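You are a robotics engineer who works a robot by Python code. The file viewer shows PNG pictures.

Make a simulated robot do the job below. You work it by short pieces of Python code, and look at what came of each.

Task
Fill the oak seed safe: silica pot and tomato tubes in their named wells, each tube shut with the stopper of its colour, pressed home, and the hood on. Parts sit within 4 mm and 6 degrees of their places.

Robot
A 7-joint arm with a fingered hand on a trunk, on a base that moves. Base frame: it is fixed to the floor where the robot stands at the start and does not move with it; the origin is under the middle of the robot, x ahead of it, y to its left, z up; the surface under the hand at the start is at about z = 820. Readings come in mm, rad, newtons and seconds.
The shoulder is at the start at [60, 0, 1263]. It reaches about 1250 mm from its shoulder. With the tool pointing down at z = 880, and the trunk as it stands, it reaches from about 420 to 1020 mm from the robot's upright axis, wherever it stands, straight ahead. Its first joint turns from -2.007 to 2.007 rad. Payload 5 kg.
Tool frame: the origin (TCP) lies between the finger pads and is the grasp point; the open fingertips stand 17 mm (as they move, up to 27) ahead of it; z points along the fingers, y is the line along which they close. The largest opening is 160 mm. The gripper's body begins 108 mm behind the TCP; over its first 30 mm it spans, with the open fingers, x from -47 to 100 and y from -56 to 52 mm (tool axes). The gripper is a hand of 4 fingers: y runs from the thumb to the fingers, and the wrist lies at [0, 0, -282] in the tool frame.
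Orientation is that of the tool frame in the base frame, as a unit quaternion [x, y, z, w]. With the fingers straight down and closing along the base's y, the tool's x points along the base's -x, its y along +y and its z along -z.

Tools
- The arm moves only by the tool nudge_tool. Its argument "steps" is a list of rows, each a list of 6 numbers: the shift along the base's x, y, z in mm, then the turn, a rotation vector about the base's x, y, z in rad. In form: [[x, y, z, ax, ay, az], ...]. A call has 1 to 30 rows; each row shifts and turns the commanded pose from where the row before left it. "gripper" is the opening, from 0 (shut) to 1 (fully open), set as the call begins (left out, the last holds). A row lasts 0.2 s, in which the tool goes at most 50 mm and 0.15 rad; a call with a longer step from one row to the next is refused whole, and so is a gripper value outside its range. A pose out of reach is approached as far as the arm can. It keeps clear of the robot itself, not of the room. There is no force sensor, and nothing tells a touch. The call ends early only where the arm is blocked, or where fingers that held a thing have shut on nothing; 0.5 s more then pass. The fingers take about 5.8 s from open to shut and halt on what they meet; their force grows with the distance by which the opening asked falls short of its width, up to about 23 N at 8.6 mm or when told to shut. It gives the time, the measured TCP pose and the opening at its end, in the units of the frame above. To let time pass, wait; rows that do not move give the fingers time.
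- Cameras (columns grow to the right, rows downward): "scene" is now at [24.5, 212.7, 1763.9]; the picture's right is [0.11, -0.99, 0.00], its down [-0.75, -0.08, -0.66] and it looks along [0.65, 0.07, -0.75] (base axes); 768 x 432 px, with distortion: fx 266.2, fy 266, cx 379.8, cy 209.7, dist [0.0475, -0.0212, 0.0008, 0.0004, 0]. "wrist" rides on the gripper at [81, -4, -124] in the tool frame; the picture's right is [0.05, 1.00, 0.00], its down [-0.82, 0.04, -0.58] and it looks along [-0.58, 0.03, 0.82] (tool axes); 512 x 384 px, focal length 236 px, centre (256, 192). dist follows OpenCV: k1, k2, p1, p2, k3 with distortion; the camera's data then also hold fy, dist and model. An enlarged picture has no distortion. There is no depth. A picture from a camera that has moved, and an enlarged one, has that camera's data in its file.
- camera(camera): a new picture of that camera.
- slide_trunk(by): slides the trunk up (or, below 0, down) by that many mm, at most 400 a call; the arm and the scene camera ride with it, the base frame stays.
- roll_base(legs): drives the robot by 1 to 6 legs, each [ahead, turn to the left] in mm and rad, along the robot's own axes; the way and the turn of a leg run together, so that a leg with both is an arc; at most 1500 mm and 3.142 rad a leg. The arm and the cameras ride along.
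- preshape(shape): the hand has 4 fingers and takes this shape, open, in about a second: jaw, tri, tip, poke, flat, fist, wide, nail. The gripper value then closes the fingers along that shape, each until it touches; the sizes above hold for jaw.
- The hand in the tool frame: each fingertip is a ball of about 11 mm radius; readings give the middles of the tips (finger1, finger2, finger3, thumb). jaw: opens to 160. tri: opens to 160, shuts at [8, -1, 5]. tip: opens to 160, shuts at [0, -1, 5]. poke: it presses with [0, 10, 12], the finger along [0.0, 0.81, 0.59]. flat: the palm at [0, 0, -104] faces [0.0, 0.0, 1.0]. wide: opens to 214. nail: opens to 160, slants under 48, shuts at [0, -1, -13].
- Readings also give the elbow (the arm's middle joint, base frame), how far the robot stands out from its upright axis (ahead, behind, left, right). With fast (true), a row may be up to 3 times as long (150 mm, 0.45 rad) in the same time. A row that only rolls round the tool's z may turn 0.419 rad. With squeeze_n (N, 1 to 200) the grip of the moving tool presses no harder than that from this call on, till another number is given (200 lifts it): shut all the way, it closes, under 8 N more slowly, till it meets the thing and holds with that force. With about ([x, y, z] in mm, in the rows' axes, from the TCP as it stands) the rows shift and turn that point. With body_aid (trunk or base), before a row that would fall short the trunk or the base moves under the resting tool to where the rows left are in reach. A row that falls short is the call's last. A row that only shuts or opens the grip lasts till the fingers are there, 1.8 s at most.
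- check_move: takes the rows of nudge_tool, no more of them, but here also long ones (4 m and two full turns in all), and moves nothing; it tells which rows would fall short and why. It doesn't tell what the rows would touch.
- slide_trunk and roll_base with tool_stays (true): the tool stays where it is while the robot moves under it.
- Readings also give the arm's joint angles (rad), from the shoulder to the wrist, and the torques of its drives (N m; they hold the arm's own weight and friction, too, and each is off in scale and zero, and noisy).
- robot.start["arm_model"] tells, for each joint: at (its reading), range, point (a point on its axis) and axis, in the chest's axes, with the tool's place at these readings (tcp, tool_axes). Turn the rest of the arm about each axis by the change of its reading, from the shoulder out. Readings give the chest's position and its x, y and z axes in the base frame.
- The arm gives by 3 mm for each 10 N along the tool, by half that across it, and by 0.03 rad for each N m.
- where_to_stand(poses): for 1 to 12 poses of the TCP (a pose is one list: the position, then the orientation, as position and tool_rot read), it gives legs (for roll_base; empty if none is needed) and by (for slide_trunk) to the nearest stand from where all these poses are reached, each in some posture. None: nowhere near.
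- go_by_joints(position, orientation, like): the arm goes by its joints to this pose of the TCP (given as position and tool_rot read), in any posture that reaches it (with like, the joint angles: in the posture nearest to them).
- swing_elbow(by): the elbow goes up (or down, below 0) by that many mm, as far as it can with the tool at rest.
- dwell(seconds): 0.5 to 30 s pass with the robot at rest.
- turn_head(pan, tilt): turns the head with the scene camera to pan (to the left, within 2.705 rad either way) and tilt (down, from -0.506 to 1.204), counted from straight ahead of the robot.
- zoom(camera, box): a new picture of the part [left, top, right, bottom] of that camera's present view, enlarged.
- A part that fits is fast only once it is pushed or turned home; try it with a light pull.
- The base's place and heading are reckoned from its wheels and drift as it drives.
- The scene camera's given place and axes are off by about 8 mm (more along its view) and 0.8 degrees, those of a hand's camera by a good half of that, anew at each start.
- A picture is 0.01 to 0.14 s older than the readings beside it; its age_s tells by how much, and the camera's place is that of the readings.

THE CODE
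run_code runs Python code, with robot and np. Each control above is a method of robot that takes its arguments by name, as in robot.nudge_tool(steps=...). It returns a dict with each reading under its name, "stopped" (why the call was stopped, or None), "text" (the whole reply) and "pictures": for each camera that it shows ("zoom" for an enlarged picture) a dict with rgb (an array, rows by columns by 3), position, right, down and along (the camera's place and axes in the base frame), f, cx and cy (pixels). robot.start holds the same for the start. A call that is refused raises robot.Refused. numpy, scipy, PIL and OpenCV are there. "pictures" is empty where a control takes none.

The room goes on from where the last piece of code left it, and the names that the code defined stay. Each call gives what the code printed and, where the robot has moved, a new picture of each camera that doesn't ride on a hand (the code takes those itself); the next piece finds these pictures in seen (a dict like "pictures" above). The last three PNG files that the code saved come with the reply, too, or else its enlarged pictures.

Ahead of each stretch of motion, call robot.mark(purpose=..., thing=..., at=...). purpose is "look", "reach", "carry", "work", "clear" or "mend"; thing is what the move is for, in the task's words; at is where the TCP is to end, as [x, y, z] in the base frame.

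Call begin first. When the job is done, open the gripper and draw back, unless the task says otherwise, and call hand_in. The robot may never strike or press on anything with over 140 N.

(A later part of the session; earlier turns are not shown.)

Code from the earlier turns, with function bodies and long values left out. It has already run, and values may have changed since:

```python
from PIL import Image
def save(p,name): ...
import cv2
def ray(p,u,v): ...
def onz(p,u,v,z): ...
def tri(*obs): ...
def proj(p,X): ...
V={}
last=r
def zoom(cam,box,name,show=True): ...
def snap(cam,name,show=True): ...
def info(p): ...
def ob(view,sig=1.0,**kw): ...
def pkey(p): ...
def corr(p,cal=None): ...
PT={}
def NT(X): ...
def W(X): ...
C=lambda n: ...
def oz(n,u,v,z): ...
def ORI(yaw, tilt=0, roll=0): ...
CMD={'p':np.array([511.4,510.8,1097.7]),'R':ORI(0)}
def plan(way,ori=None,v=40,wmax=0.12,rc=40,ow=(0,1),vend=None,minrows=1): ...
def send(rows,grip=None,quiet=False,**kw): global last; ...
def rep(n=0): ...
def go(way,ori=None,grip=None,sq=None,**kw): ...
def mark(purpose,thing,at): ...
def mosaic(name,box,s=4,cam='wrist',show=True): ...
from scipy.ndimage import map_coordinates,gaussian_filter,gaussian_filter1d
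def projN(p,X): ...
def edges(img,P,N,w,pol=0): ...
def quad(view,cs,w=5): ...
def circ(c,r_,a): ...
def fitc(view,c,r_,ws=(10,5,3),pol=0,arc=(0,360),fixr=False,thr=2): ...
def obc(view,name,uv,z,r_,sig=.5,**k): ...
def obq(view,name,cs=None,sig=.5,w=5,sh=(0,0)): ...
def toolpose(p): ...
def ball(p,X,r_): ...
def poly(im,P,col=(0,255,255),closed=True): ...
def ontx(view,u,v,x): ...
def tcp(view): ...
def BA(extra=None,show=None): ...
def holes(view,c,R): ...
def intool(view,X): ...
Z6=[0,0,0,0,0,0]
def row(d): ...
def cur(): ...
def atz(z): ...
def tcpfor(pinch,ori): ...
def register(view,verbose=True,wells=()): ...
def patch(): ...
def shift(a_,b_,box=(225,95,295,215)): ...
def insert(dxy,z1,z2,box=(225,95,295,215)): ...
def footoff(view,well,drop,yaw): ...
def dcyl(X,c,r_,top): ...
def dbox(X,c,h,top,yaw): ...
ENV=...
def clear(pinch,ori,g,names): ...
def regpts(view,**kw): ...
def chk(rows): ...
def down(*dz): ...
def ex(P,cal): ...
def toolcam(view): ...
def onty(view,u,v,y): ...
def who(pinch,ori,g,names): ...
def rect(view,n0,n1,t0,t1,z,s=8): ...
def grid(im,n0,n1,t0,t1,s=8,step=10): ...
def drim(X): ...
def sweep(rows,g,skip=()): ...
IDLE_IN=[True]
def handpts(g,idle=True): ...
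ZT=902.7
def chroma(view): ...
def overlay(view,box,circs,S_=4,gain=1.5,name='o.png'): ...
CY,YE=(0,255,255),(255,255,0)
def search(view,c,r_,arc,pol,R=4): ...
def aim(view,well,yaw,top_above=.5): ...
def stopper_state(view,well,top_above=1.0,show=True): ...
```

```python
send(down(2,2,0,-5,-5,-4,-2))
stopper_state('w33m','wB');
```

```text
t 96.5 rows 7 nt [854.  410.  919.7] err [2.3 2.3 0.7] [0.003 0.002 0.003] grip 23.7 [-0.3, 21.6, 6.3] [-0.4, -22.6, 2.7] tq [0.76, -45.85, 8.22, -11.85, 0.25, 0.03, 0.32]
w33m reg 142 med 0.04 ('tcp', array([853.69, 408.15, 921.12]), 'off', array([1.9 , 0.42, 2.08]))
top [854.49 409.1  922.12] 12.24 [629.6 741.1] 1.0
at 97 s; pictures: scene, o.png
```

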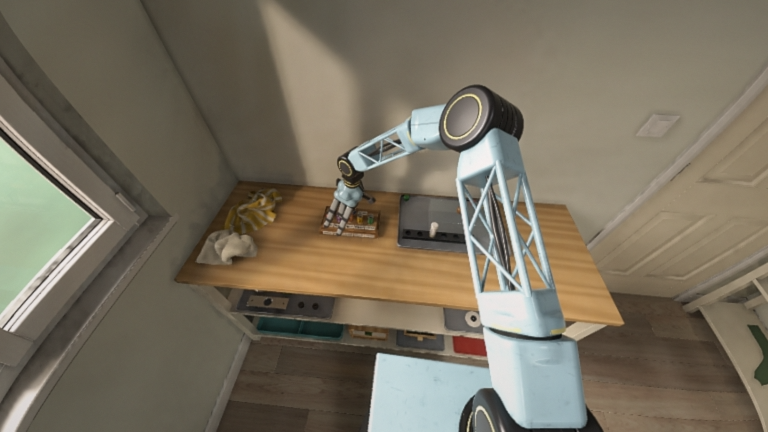

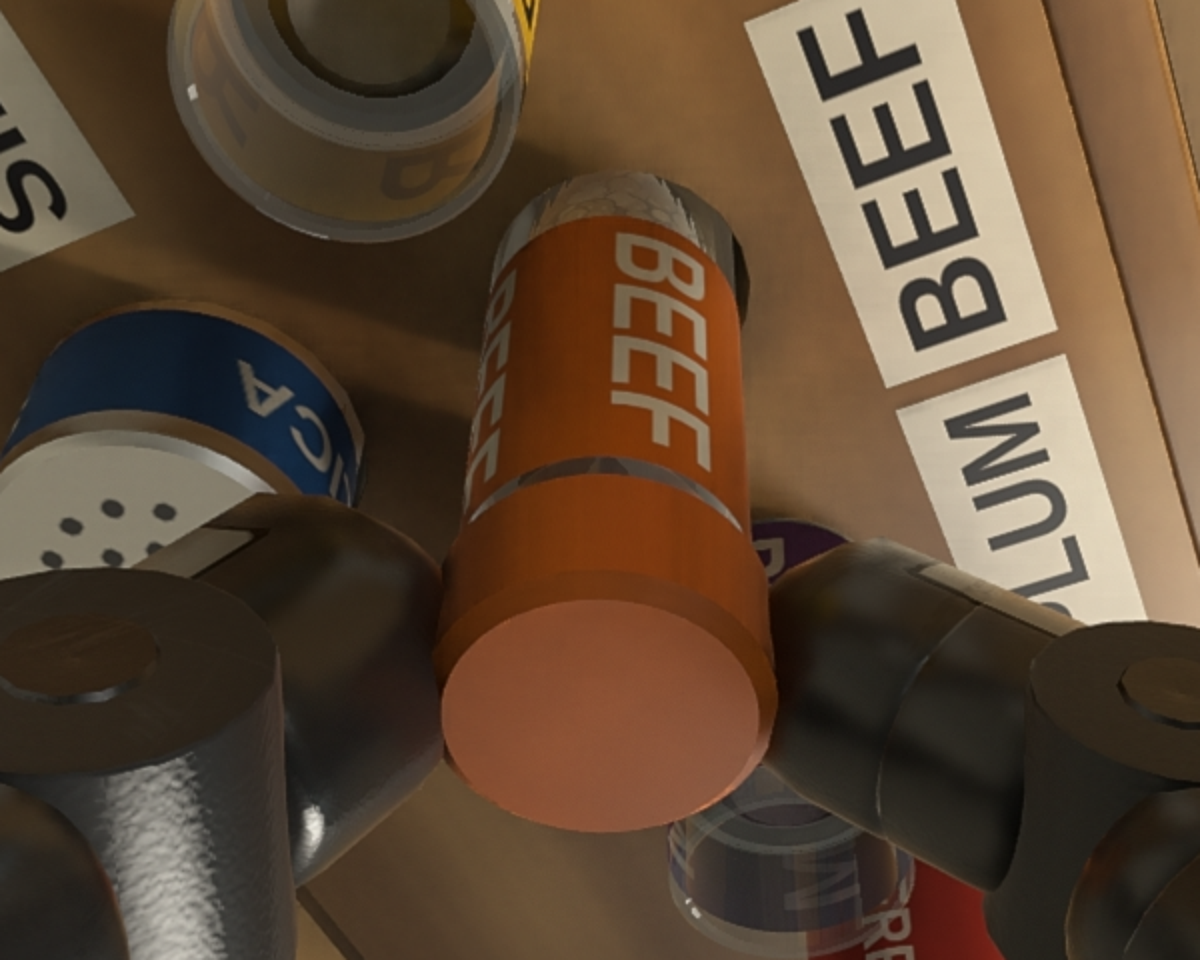

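```python
obc('w28m','sO',(580,492),846.1,12.1,sig=1,ws=(3,2),thr=1); ob('w28m',3,hBL=(343,321)); obc('w28m','sG',(792,665),846.1,12.1,sig=1,ws=(4,2),thr=1)
obc('w4m','sG',(94,580),846.1,12.1,sig=1,ws=(4,2),thr=1); obc('w2m','sG',(690,746),846.1,12.1,sig=1,ws=(2.5,2),thr=1)
BA(ex,show=['wB','sG','sO','sP','sY','sR','rkFLb','hBL','hBLb'])
b=(1005,1075,140,215)
Image.fromarray(np.clip(np.hstack([grid(rect(v_,*b,836),*b) for v_ in('w2m','w4m','w28m')])*1.5,0,255).astype(np.uint8)).save('o.png')
c=NT(PT['sG']); IDLE_IN[0]=False
for z in (841,842,843):
  for e in (0,2,3,4,5):
    out=[]
    for y in range(24,50,2):
        for tl in (9,12,15):
            f_=np.array([np.cos(np.radians(y)),np.sin(np.radians(y)),0]); out.append((clear(np.r_[c[:2],z]-e*f_,ORI(y,tl),30,['rim'])['rim'],y,tl))
    b_=max(out); print(z,e,b_,clear(np.r_[c[:2],z]-e*f_,ORI(*b_[1:]),30,['wall']))
```

```text
w28m sO [1032.22  116.52  846.1 ] 12.12 [580.1 492.3] 1.0
w28m sG [1041.36  172.67  846.1 ] 12.13 [793.8 663.9] 0.99
w4m sG [1042.15  172.03  846.1 ] 12.07 [ 93.6 581.9] 0.98
w2m sG [1041.49  171.14  846.1 ] 13.17 [689.8 747.5] 0.92
wrist [ 4.0507  0.419   2.4954 -0.0003  0.0051 -0.0096  0.0004] [0.5988 0.8994 1.2503 0.0015 0.0013 0.0015 0.0018] tool [-1.58  4.14  1.8 ]
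scene [-2.5953 -3.2633  9.5844  0.002   0.0035 -0.0113  0.0006]
hBL nt [989.6  68.  900.6] [0.8 0.7 1.3]
hBLb nt [989.4  67.6 824.5] [0.9 0.8 1.4]
rkFLb nt [813.6 178.7 824.6] [0.7 0.7 1.3]
sG nt [1041.1  172.2  846.6] [0.8 0.7 1.3]
sO nt [1032.1  116.5  846.5] [0.8 0.7 1.3]
sP nt [ 853.8 -215.   846.6] [1.3 0.9 1.3]
sR nt [1050.2 -133.8  846.6] [1.5 1.  1.3]
sY nt [1032.9 -179.6  846.5] [1.5 1.  1.3]
wB nt [853.9 407.3 860.9] [0.7 0.6 1.3]
rms 0.52 [('s16', 'rkFRb', [-2.5, 0.7]), ('s1tray', 'rkFRb', [-2.6, 0.8]), ('w3m', 'sG', [-2.7, 0.3]), ('w9m', 'tSt', [0.1, 2.9]), ('wz2', 'sG', [-0.6, 2.6])]
841 0 (-3.7, 38, 15) {'wall': 9.8}
841 2 (-2.5, 38, 15) {'wall': 11.2}
841 3 (-1.9, 38, 12) {'wall': 9.4}
841 4 (-1.4, 38, 15) {'wall': 12.5}
841 5 (-0.9, 38, 15) {'wall': 13.2}
842 0 (-3.0, 38, 15) {'wall': 9.8}
842 2 (-1.9, 38, 9) {'wall': 3.8}
842 3 (-1.4, 38, 9) {'wall': 4.5}
842 4 (-0.9, 38, 12) {'wall': 10.1}
842 5 (-0.4, 38, 15) {'wall': 13.2}
843 0 (-2.3, 38, 15) {'wall': 9.8}
843 2 (-1.4, 38, 15) {'wall': 11.2}
843 3 (-0.9, 38, 15) {'wall': 11.8}
843 4 (-0.4, 38, 15) {'wall': 12.5}
843 5 (0.1, 38, 15) {'wall': 13.2}
at 97 s; pictures: o.png
```

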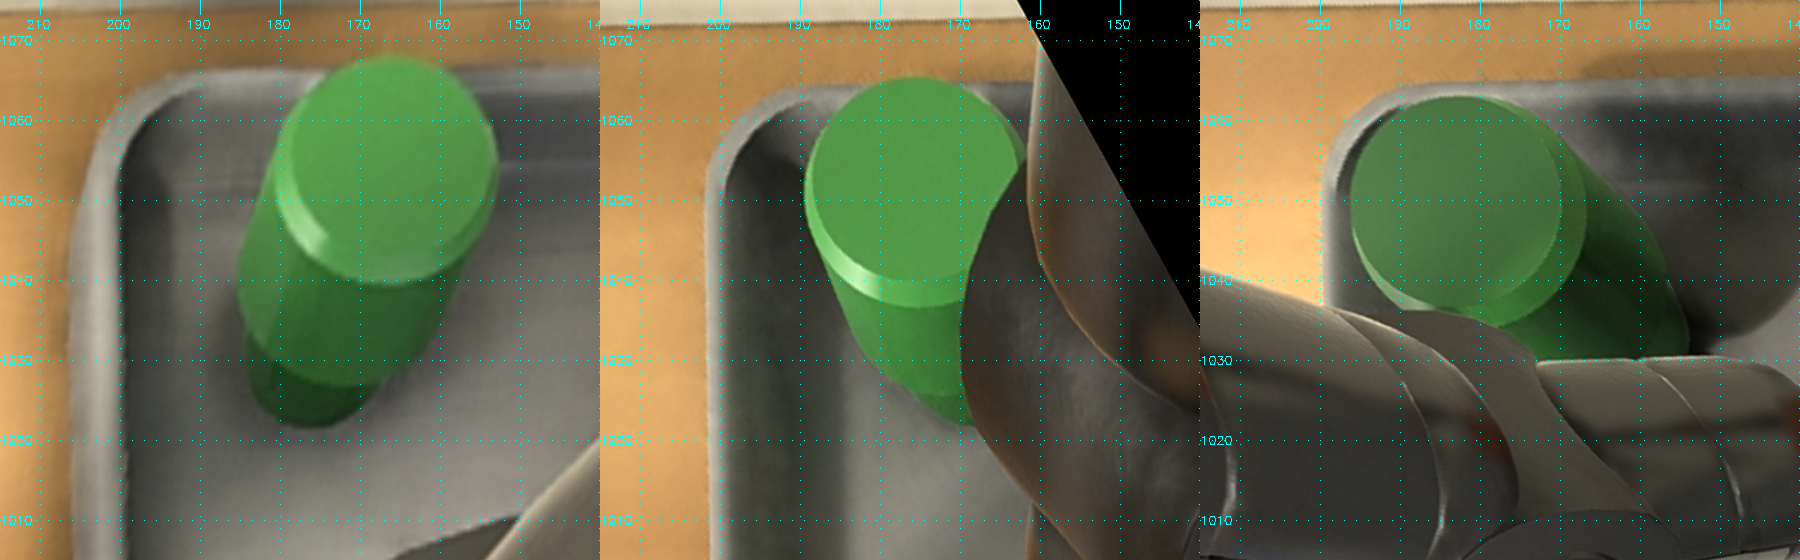

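```python
def drim(X):
    eb=np.abs(X[:,0]-(1065.7+.021*(185-X[:,1]))); el=np.abs(X[:,1]-(201.2+.018*(X[:,0]-1040))); er=np.abs(X[:,1]-(-250+.018*(X[:,0]-1040))); ef=np.abs(X[:,0]-(769+.021*(185-X[:,1])))
    e=np.maximum(np.min([eb,el,er,ef],0)-1.8,0); return np.hypot(e,np.maximum(X[:,2]-833.7,0))
ENV['rim']=drim; ENV['wB']=lambda X:dcyl(X,NT(PT['wB']),14.5,916.5)
mark('work','orange stopper',atz(912)); send(down(4,3))
mark('clear','orange stopper',atz(950)); send([Z6],grip=33)
def fwd(y): return np.array([np.cos(np.radians(y)),np.sin(np.radians(y)),0])
oG=ORI(38,12); cG=NT(PT['sG']); tg=tcpfor(np.r_[cG[:2],842.5]-9*fwd(38),oG)-[1.2,.2,.7]
mark('reach','green stopper',tg+6.5*fwd(38))
rows=np.r_[plan([atz(960),[tg[0]-22,tg[1],945],tg+[0,0,24]],oG,v=42,rc=[24,45],ow=(.15,.9)),down(10,9,5)]; IDLE_IN[0]=False; sweep(rows,33,['wB'])
send(chk(rows)); print(last['stands out'])
mosaic('w34m',[60,40,460,270],4); tcp('w34m'); zoom('scene',[310,172,438,244],'s34');
c=fitc('w34m',search('w34m',cG,12.1,(0,360),0),12.1,ws=(3,2),thr=1); o=NT(toolpose(V['w34m'])[0]); print(c,'pinch',o+NT(oG.apply([0,-1,5])),intool('w34m',W(c[0]-[0,0,5.2])))
```

```text
t 97.4 rows 2 nt [854.4 409.2 913.5] err [2.7 1.4 1.5] [0.003 0.002 0.003] grip 23.7 [-0.3, 21.6, 6.3] [-0.4, -22.6, 2.7] tq [-0.52, -46.47, 7.88, -11.28, 0.06, -0.16, 0.25]
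t 99.0 rows 1 nt [854.5 409.1 913.5] err [2.8 1.4 1.5] [0.003 0.002 0.003] grip 32.8 [-0.6, 26.3, 6.7] [0.4, -28.5, 4.2] tq [-0.52, -45.91, 8.56, -11.26, 0.2, -0.21, 0.2]
{'wall': (15.4, 14), 'sil': (16.4, 0), 'wPl': (18.1, 0), 'wPe': (17.4, 0), 'sG': (2.6, 14), 'rim': (1.5, 14)}
t 102.5 rows 15 nt [1033.8  168.3  847.2] err [2.7 1.3 0.5] [ 0.001  0.004 -0.001] grip 33.0 [0.3, 27.1, 6.2] [0.4, -28.5, 4.2] tq [0.73, -50.52, 7.35, -11.49, 0.09, -0.25, 0.15]
[968.0, 310.0, 350.0, 350.0]
w34m tcp [1032.   167.2  848.2] err [0.9 0.2 1.5] [-0.0007  0.0022 -0.0004]
(array([1041.39388254,  172.09377485,  846.56061868]), np.float64(12.108305695270426), array([738.87540195, 607.60409506]), 1.0) pinch [1033.41744851  167.05006509  843.33926408] [-8.79 -1.94  8.87]
at 103 s; pictures: scene, w34m.png, s34.png
```

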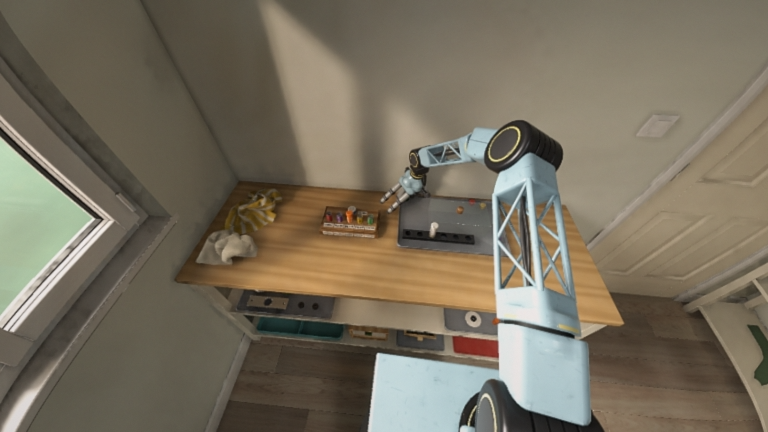

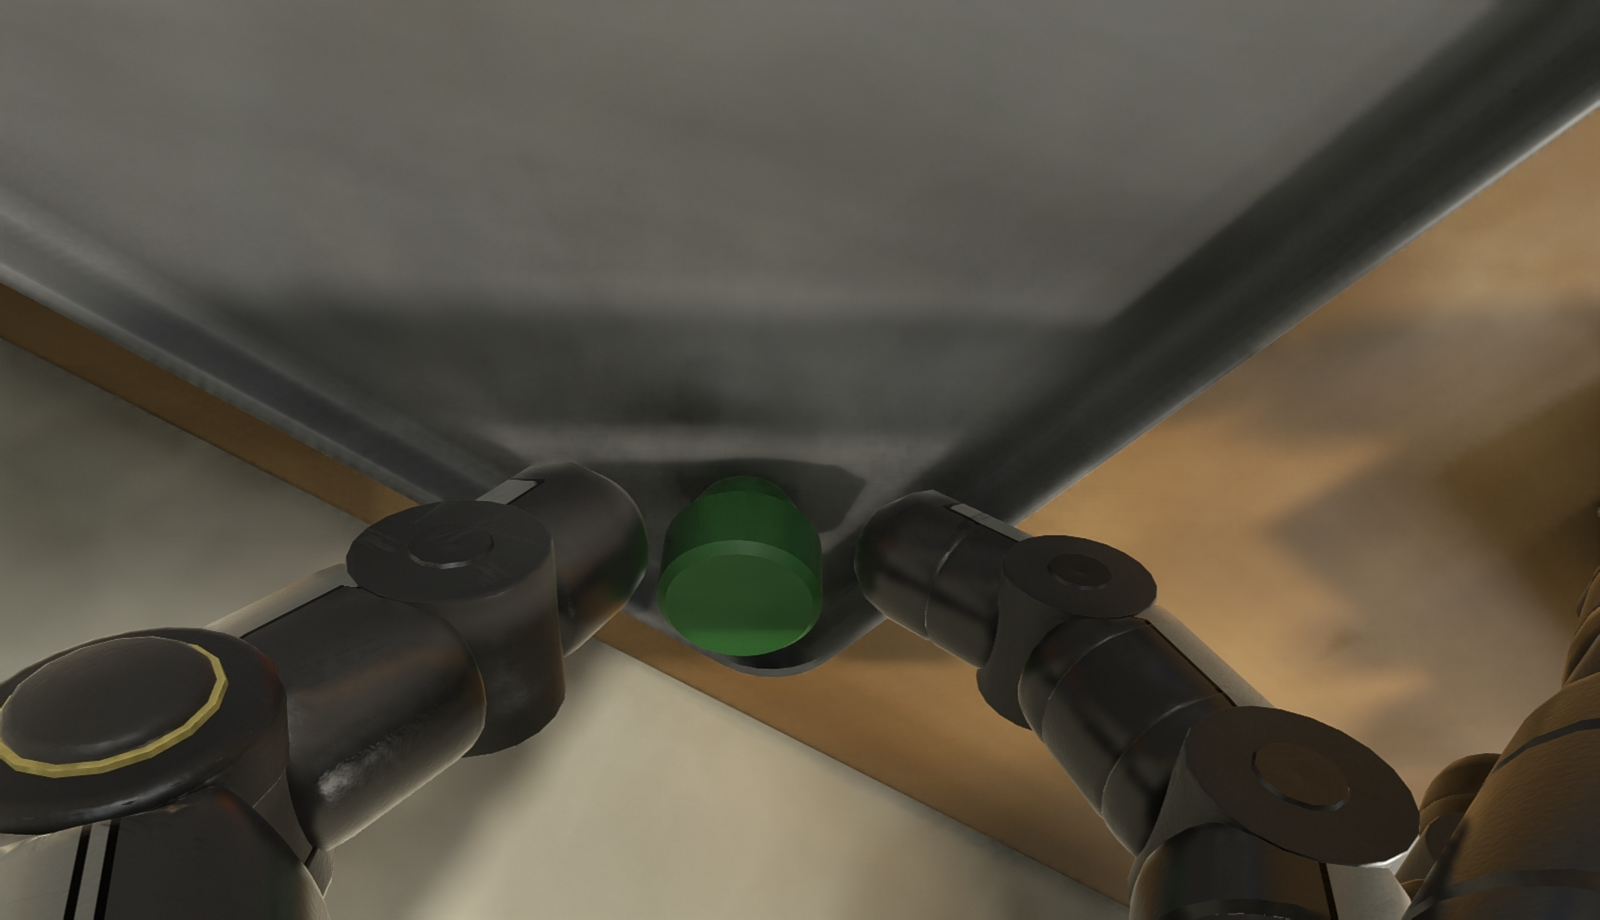

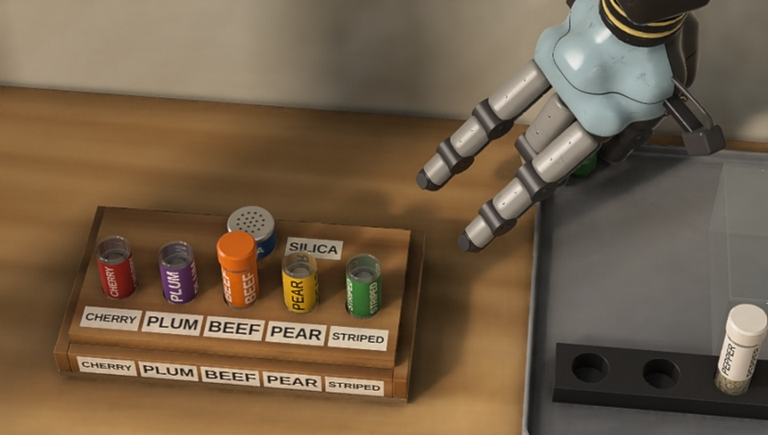

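```python
d=np.array([6.35,3.55,-1.8]); send([row(d*.55),row(d*.45)],grip=30)
mosaic('w35m',[60,40,460,270],4); tcp('w35m')
c=fitc('w35m',search('w35m',cG,12.1,(0,360),0),12.1,ws=(3,2),thr=1); o=NT(toolpose(V['w35m'])[0]); print(c,'pinch',o+NT(oG.apply([0,-1,5])),intool('w35m',W(c[0]-[0,0,5.2])))
```

```text
t 103.4 rows 2 nt [1037.4  172.   846.5] err [0.  1.5 1.6] [-0.001  0.003 -0.004] grip 28.1 [-0.4, 23.5, 6.1] [0.6, -26.0, 3.4] tq [0.06, -51.16, 7.64, -12.5, 0.1, -1.08, 0.09]
w35m tcp [1037.   170.5  848.2] err [-0.4 -0.1  3.3] [-0.0011  0.004  -0.0012]
(array([1043.16024606,  174.4040313 ,  846.56061868]), np.float64(12.246480915508345), array([747.01203965, 595.08475207]), 1.0) pinch [1038.4117236   170.33282853  843.26788278] [-5.75 -0.72  8.14]
at 103 s; pictures: scene, w35m.png
```

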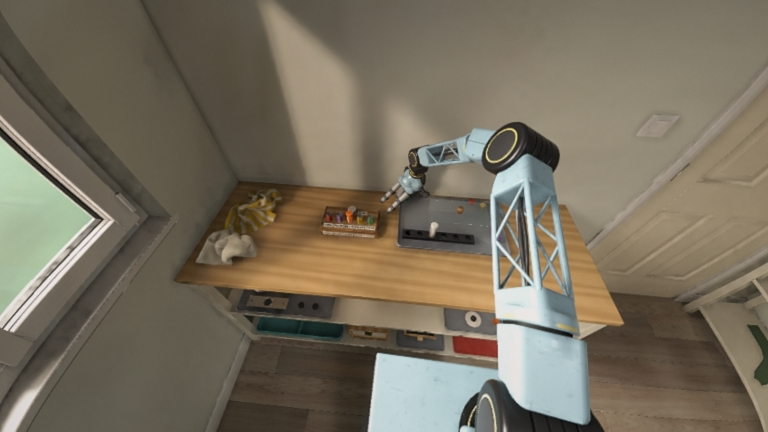

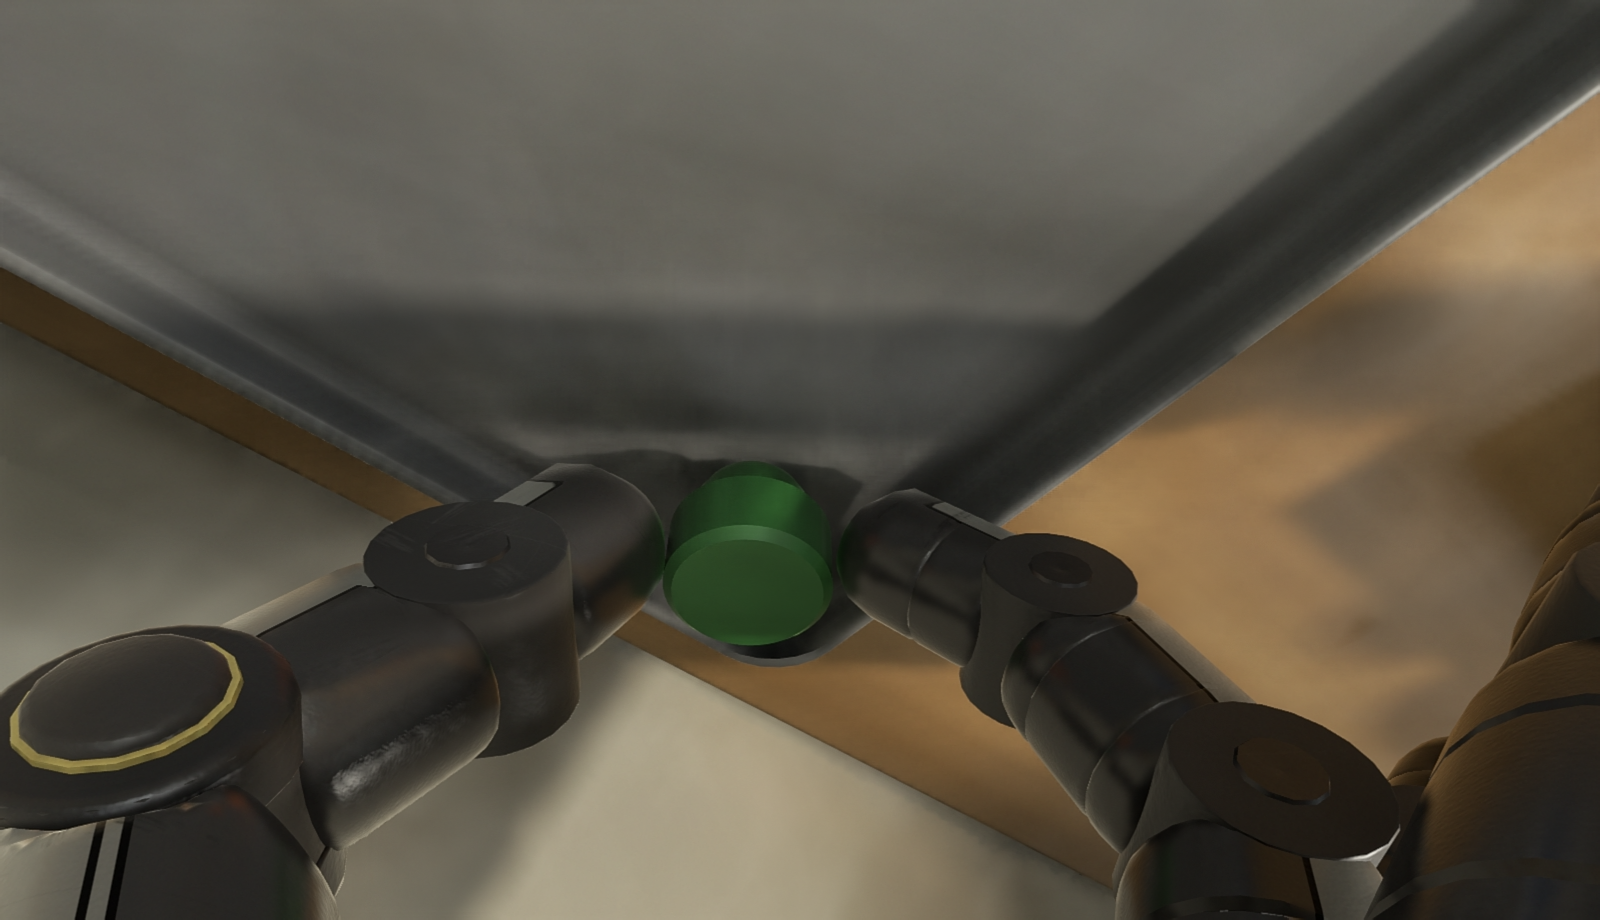

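```python
send([Z6],grip=19,squeeze_n=12); print(last['fingertips'])
mosaic('w36m',[60,40,460,270],4); tcp('w36m')
c=fitc('w36m',search('w36m',cG,12.1,(0,360),0),12.1,ws=(3,2),thr=1); o=NT(toolpose(V['w36m'])[0]); print(c,'pinch',o+NT(oG.apply([0,-1,5])),intool('w36m',W(c[0]-[0,0,5.2])))
```

```text
t 104.4 rows 1 nt [1039.1  171.   846.1] err [1.7 0.4 1.2] [-0.     0.001 -0.001] grip 25.3 [0.1, 22.9, 5.6] [0.7, -24.6, 2.6] tq [-0.92, -50.26, 7.33, -11.54, 0.2, -0.42, 0.21]
[[30.1, 110.8, -4.4], [0.1, 22.9, 5.6], [-30.1, 112.8, -5.5], [0.7, -24.6, 2.6]]
w36m tcp [1038.2  170.9  846. ] err [0.8 0.3 1.1] [ 0.0002  0.0016 -0.0017]
(array([1043.04938915,  174.20571708,  846.56061868]), np.float64(12.081933129829283), array([749.10094297, 598.62707238]), 1.0) pinch [1039.65737236  170.72429389  841.13917515] [-4.76 -0.34  5.78]
at 104 s; pictures: scene, w36m.png
```

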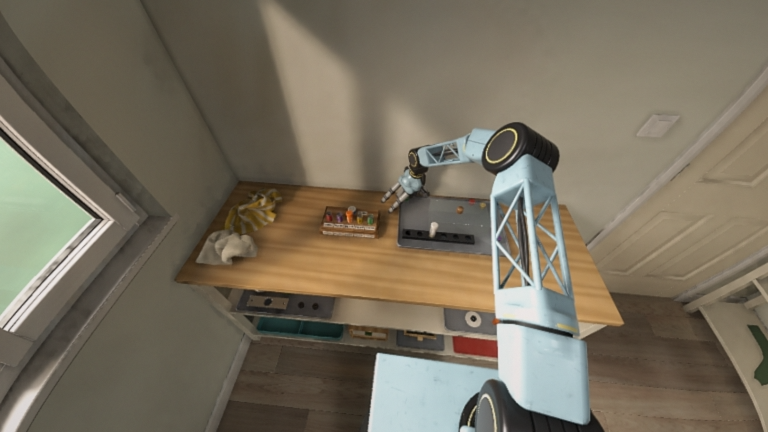

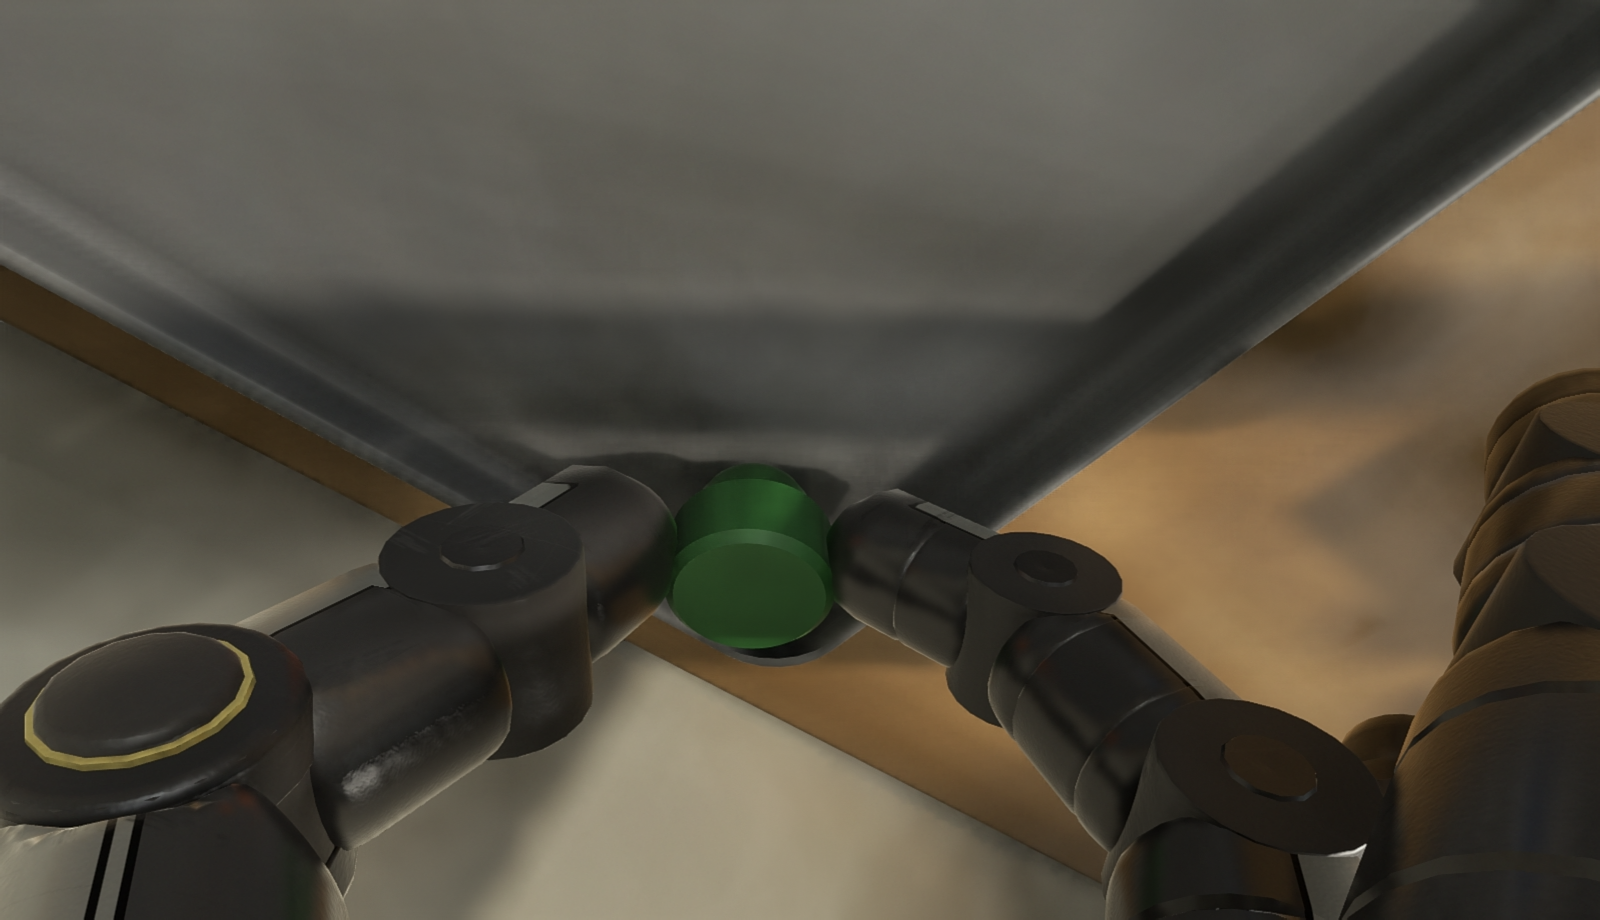

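```python
mosaic('w37m',[60,40,460,270],4,show=False); tcp('w37m')
c=fitc('w37m',search('w37m',cG+[2,2,0],12.1,(0,360),0),12.1,ws=(3,2),thr=1); print(c,intool('w37m',W(c[0]-[0,0,5.2]))); s=c[0]
overlay('w37m',(610,430,890,680),[(s-[0,0,21.8],9.5,YE),(s-[0,0,13.2],13.6,YE),(s,12.1,YE)],S_=3)
```

```text
w37m tcp [1038.2  170.9  846. ] err [0.8 0.3 1.1] [ 0.0002  0.0016 -0.0017]
(array([1043.04756901,  174.20610251,  846.56061868]), np.float64(12.086352275768139), array([749.11017595, 598.62232626]), 1.0) [-4.76 -0.34  5.78]
at 104 s; pictures: o.png
```

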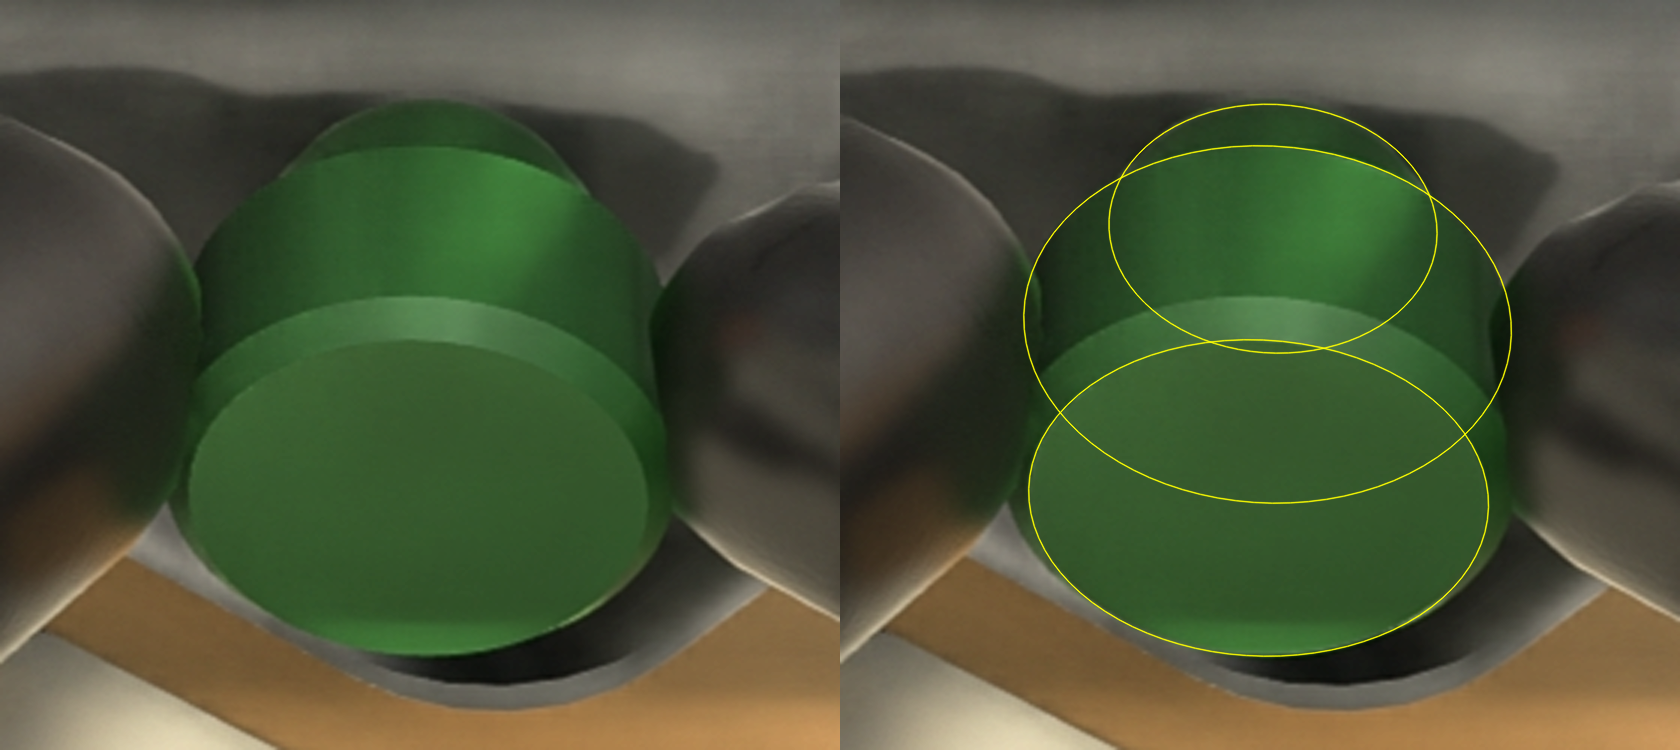

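```python
held=intool('w37m',W(s)); oS=ORI(65,12); off=NT(oS.apply(held)); print(off)
tg=np.array([855.9,318.8,ZT+21.8+3])-off-[1.6,.3,1.5]
mark('carry','green stopper',tg-[0,0,12]); IDLE_IN[0]=True
rows=np.r_[plan([cur()+[-5,-3,60],[tg[0]+35,tg[1]-25,955],tg+[0,0,22],tg+[0,0,8]],oS,v=36,rc=[25,40,10],ow=(.18,.9)),down(5,3)]; sweep(rows,24,['sG'])
send(chk(rows)); ENV.pop('sG')
mosaic('w38m',[90,0,450,300],4); register('w38m'); tb,st,pl=aim('w38m','wSt',65,off[2])
```

```text
[2.77386694 5.16773032 0.53928243]
{'wall': (10.4, 0), 'wSt': (9.9, 12), 'rim': (2.8, 0)}
t 107.5 rows 13 nt [852.9 314.8 926.3] err [1.3 1.5 0.8] [ 0.     0.002 -0.001] grip 22.8 [0.1, 22.9, 5.6] [0.5, -24.1, 4.7] tq [0.22, -43.32, 8.91, -10.88, 0.14, -0.09, 0.12]
w38m reg 77 med 0.21 ('tcp', array([852.92, 313.11, 927.45]), 'off', array([ 1.4 , -0.22,  1.99]))
tube [857.02 319.   898.5 ] 1.0 well [855.9 319.2 860.8] top [855.25 317.86 927.99] 12.04 1.0 plug [855.38 315.69 906.19] 1.0 pinch [854.72 313.42 922.56]
at 108 s; pictures: scene, w38m.png, o.png
```

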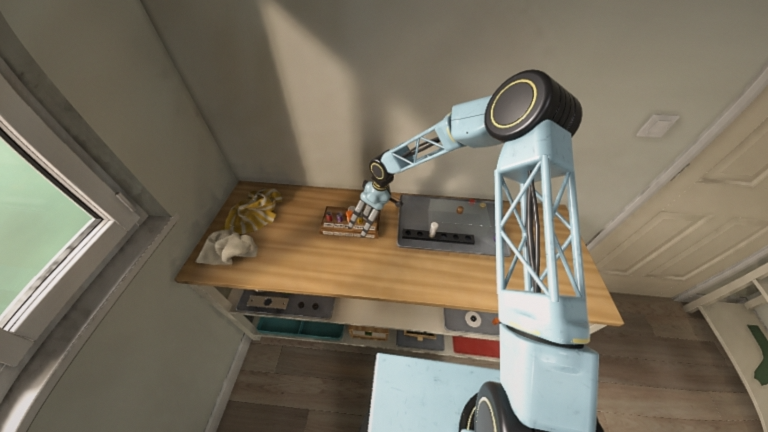

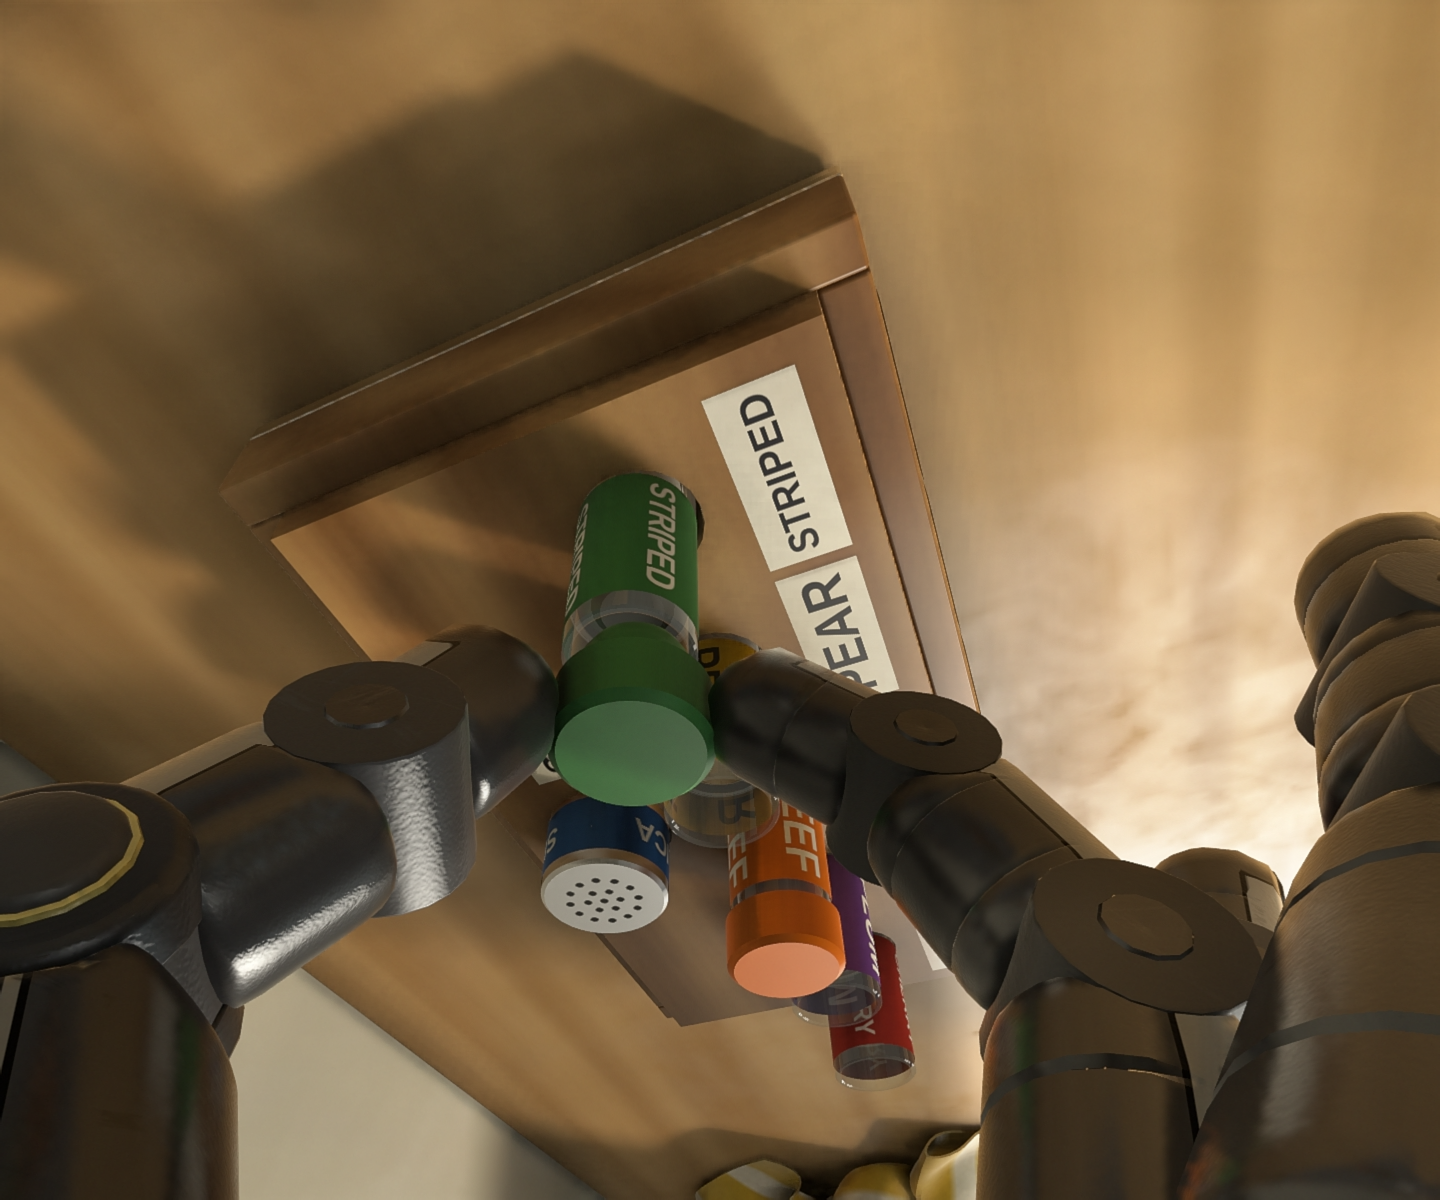

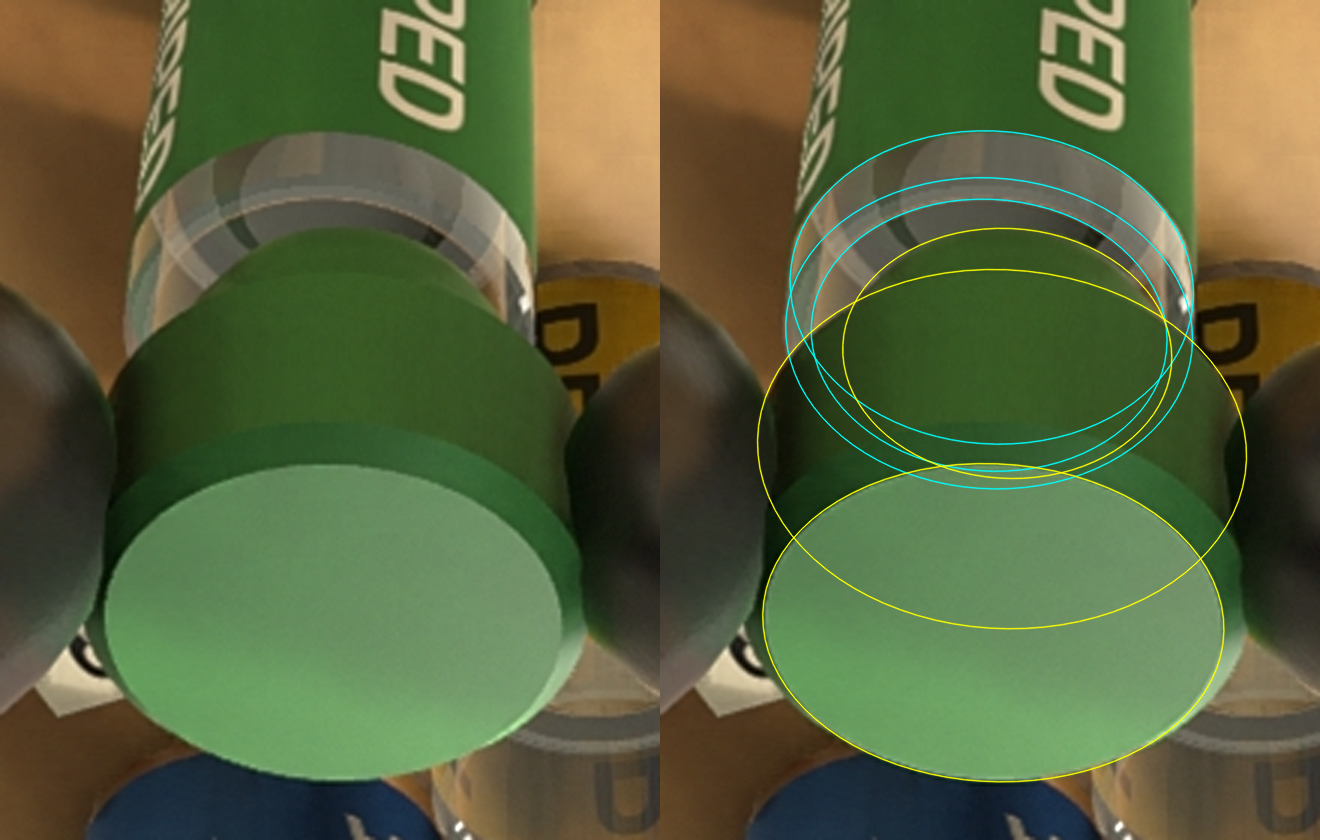

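```python
def setin(d):
    dz=914.3-cur()[2]; send([row([d[0],d[1],-1.2])]+[row([0,0,(dz+1.2)/3])]*3)
setin([2.1,1.2]); o,s=stopper_state('w39m','wSt',.5)
```

```text
t 108.9 rows 4 nt [854.9 315.9 915.8] err [1.3 1.4 1.5] [ 0.     0.002 -0.001] grip 22.5 [0.1, 22.9, 5.6] [0.2, -22.9, 4.3] tq [1.32, -41.84, 7.3, -9.92, 0.17, -0.12, 0.2]
w39m reg 79 med 0.19 ('tcp', array([854.85, 313.64, 917.34]), 'off', array([ 1.22, -0.89,  3.04]))
top [857.32 318.74 917.84] 12.11 [630.7 757.7] 1.0
at 109 s; pictures: scene, o.png
```

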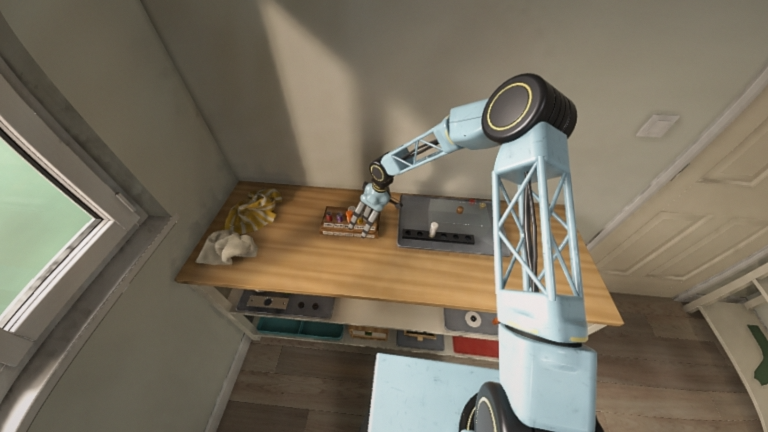

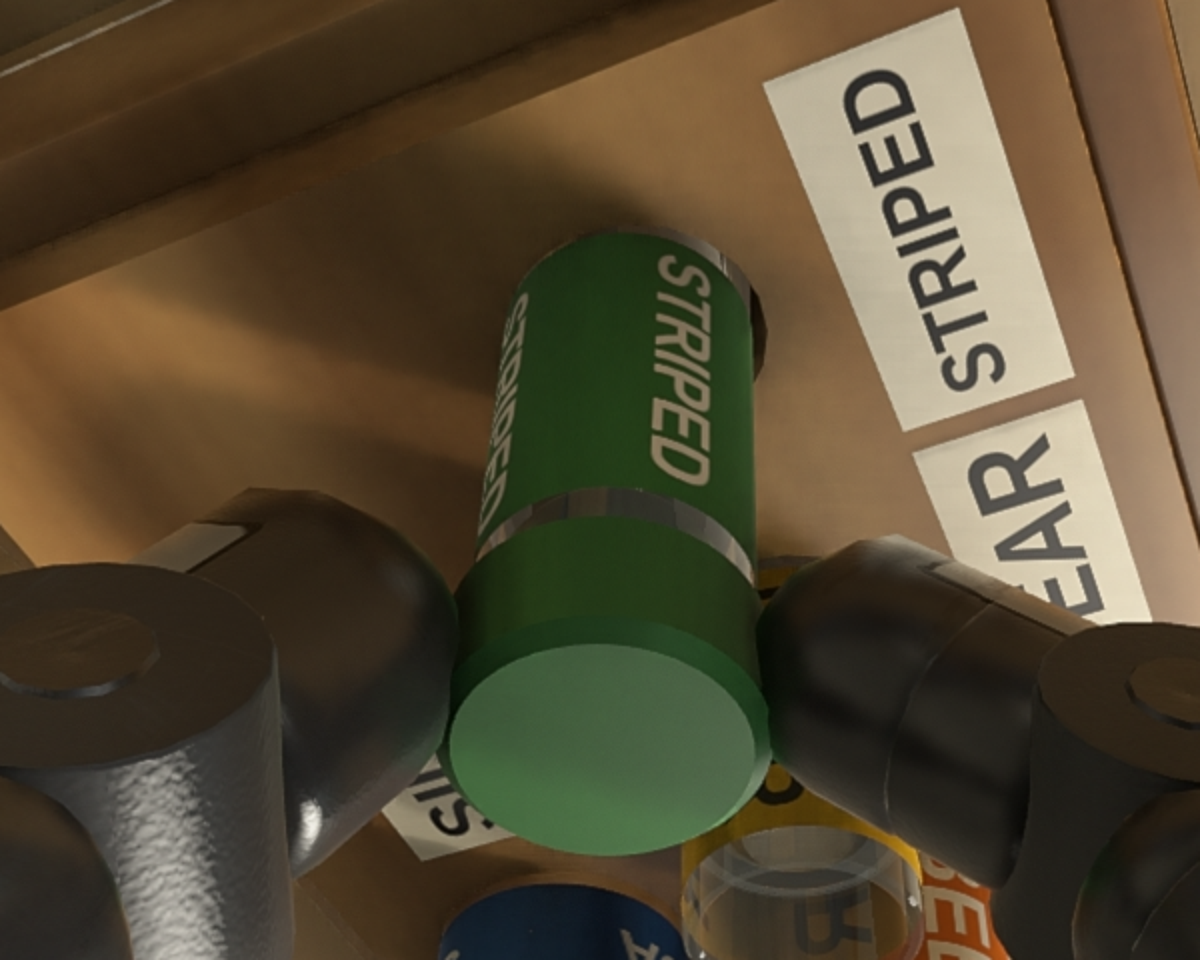

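```python
mark('work','green stopper',atz(903.5))
send(down(0,3,3,3,2,0),grip=0,squeeze_n=20)
stopper_state('w40m','wSt',.5); a_=V['w40m']['rgb'][380:860,330:930]
send(down(-5,-5,-3.5,-1.5))
stopper_state('w41m','wSt',.5); Image.fromarray(np.hstack([a_,V['w41m']['rgb'][380:860,330:930]])).resize((1800,720),Image.BICUBIC).save('o.png')
```

```text
t 110.3 rows 6 nt [855.1 313.9 912.9] err [ 1.4 -0.7  9.6] [ 0.004 -0.001 -0.001] grip 24.8 [0.3, 20.6, 4.9] [0.1, -21.9, 3.3] tq [0.09, -32.63, 4.15, -6.25, -0.05, 0.19, 0.25]
w40m reg 79 med 0.23 ('tcp', array([854.79, 314.03, 913.63]), 'off', array([ 1.17, -0.5 , 10.33]))
top [852.74 310.08 914.13] 12.35 [634.8 711.8] 1.0
t 111.5 rows 4 nt [853.9 315.3 919.8] err [0.3 0.8 1.5] [ 0.     0.002 -0.001] grip 23.4 [-0.1, 21.2, 6.5] [-0.3, -22.7, 4.1] tq [0.33, -43.16, 8.23, -10.05, 0.18, -0.19, 0.08]
w41m reg 74 med 0.22 ('tcp', array([854.66, 314.5 , 920.39]), 'off', array([ 1.03, -0.03,  2.09]))
top [857.66 320.6  920.89] 12.09 [630.1 762.6] 1.0
at 112 s; pictures: scene, o.png
```

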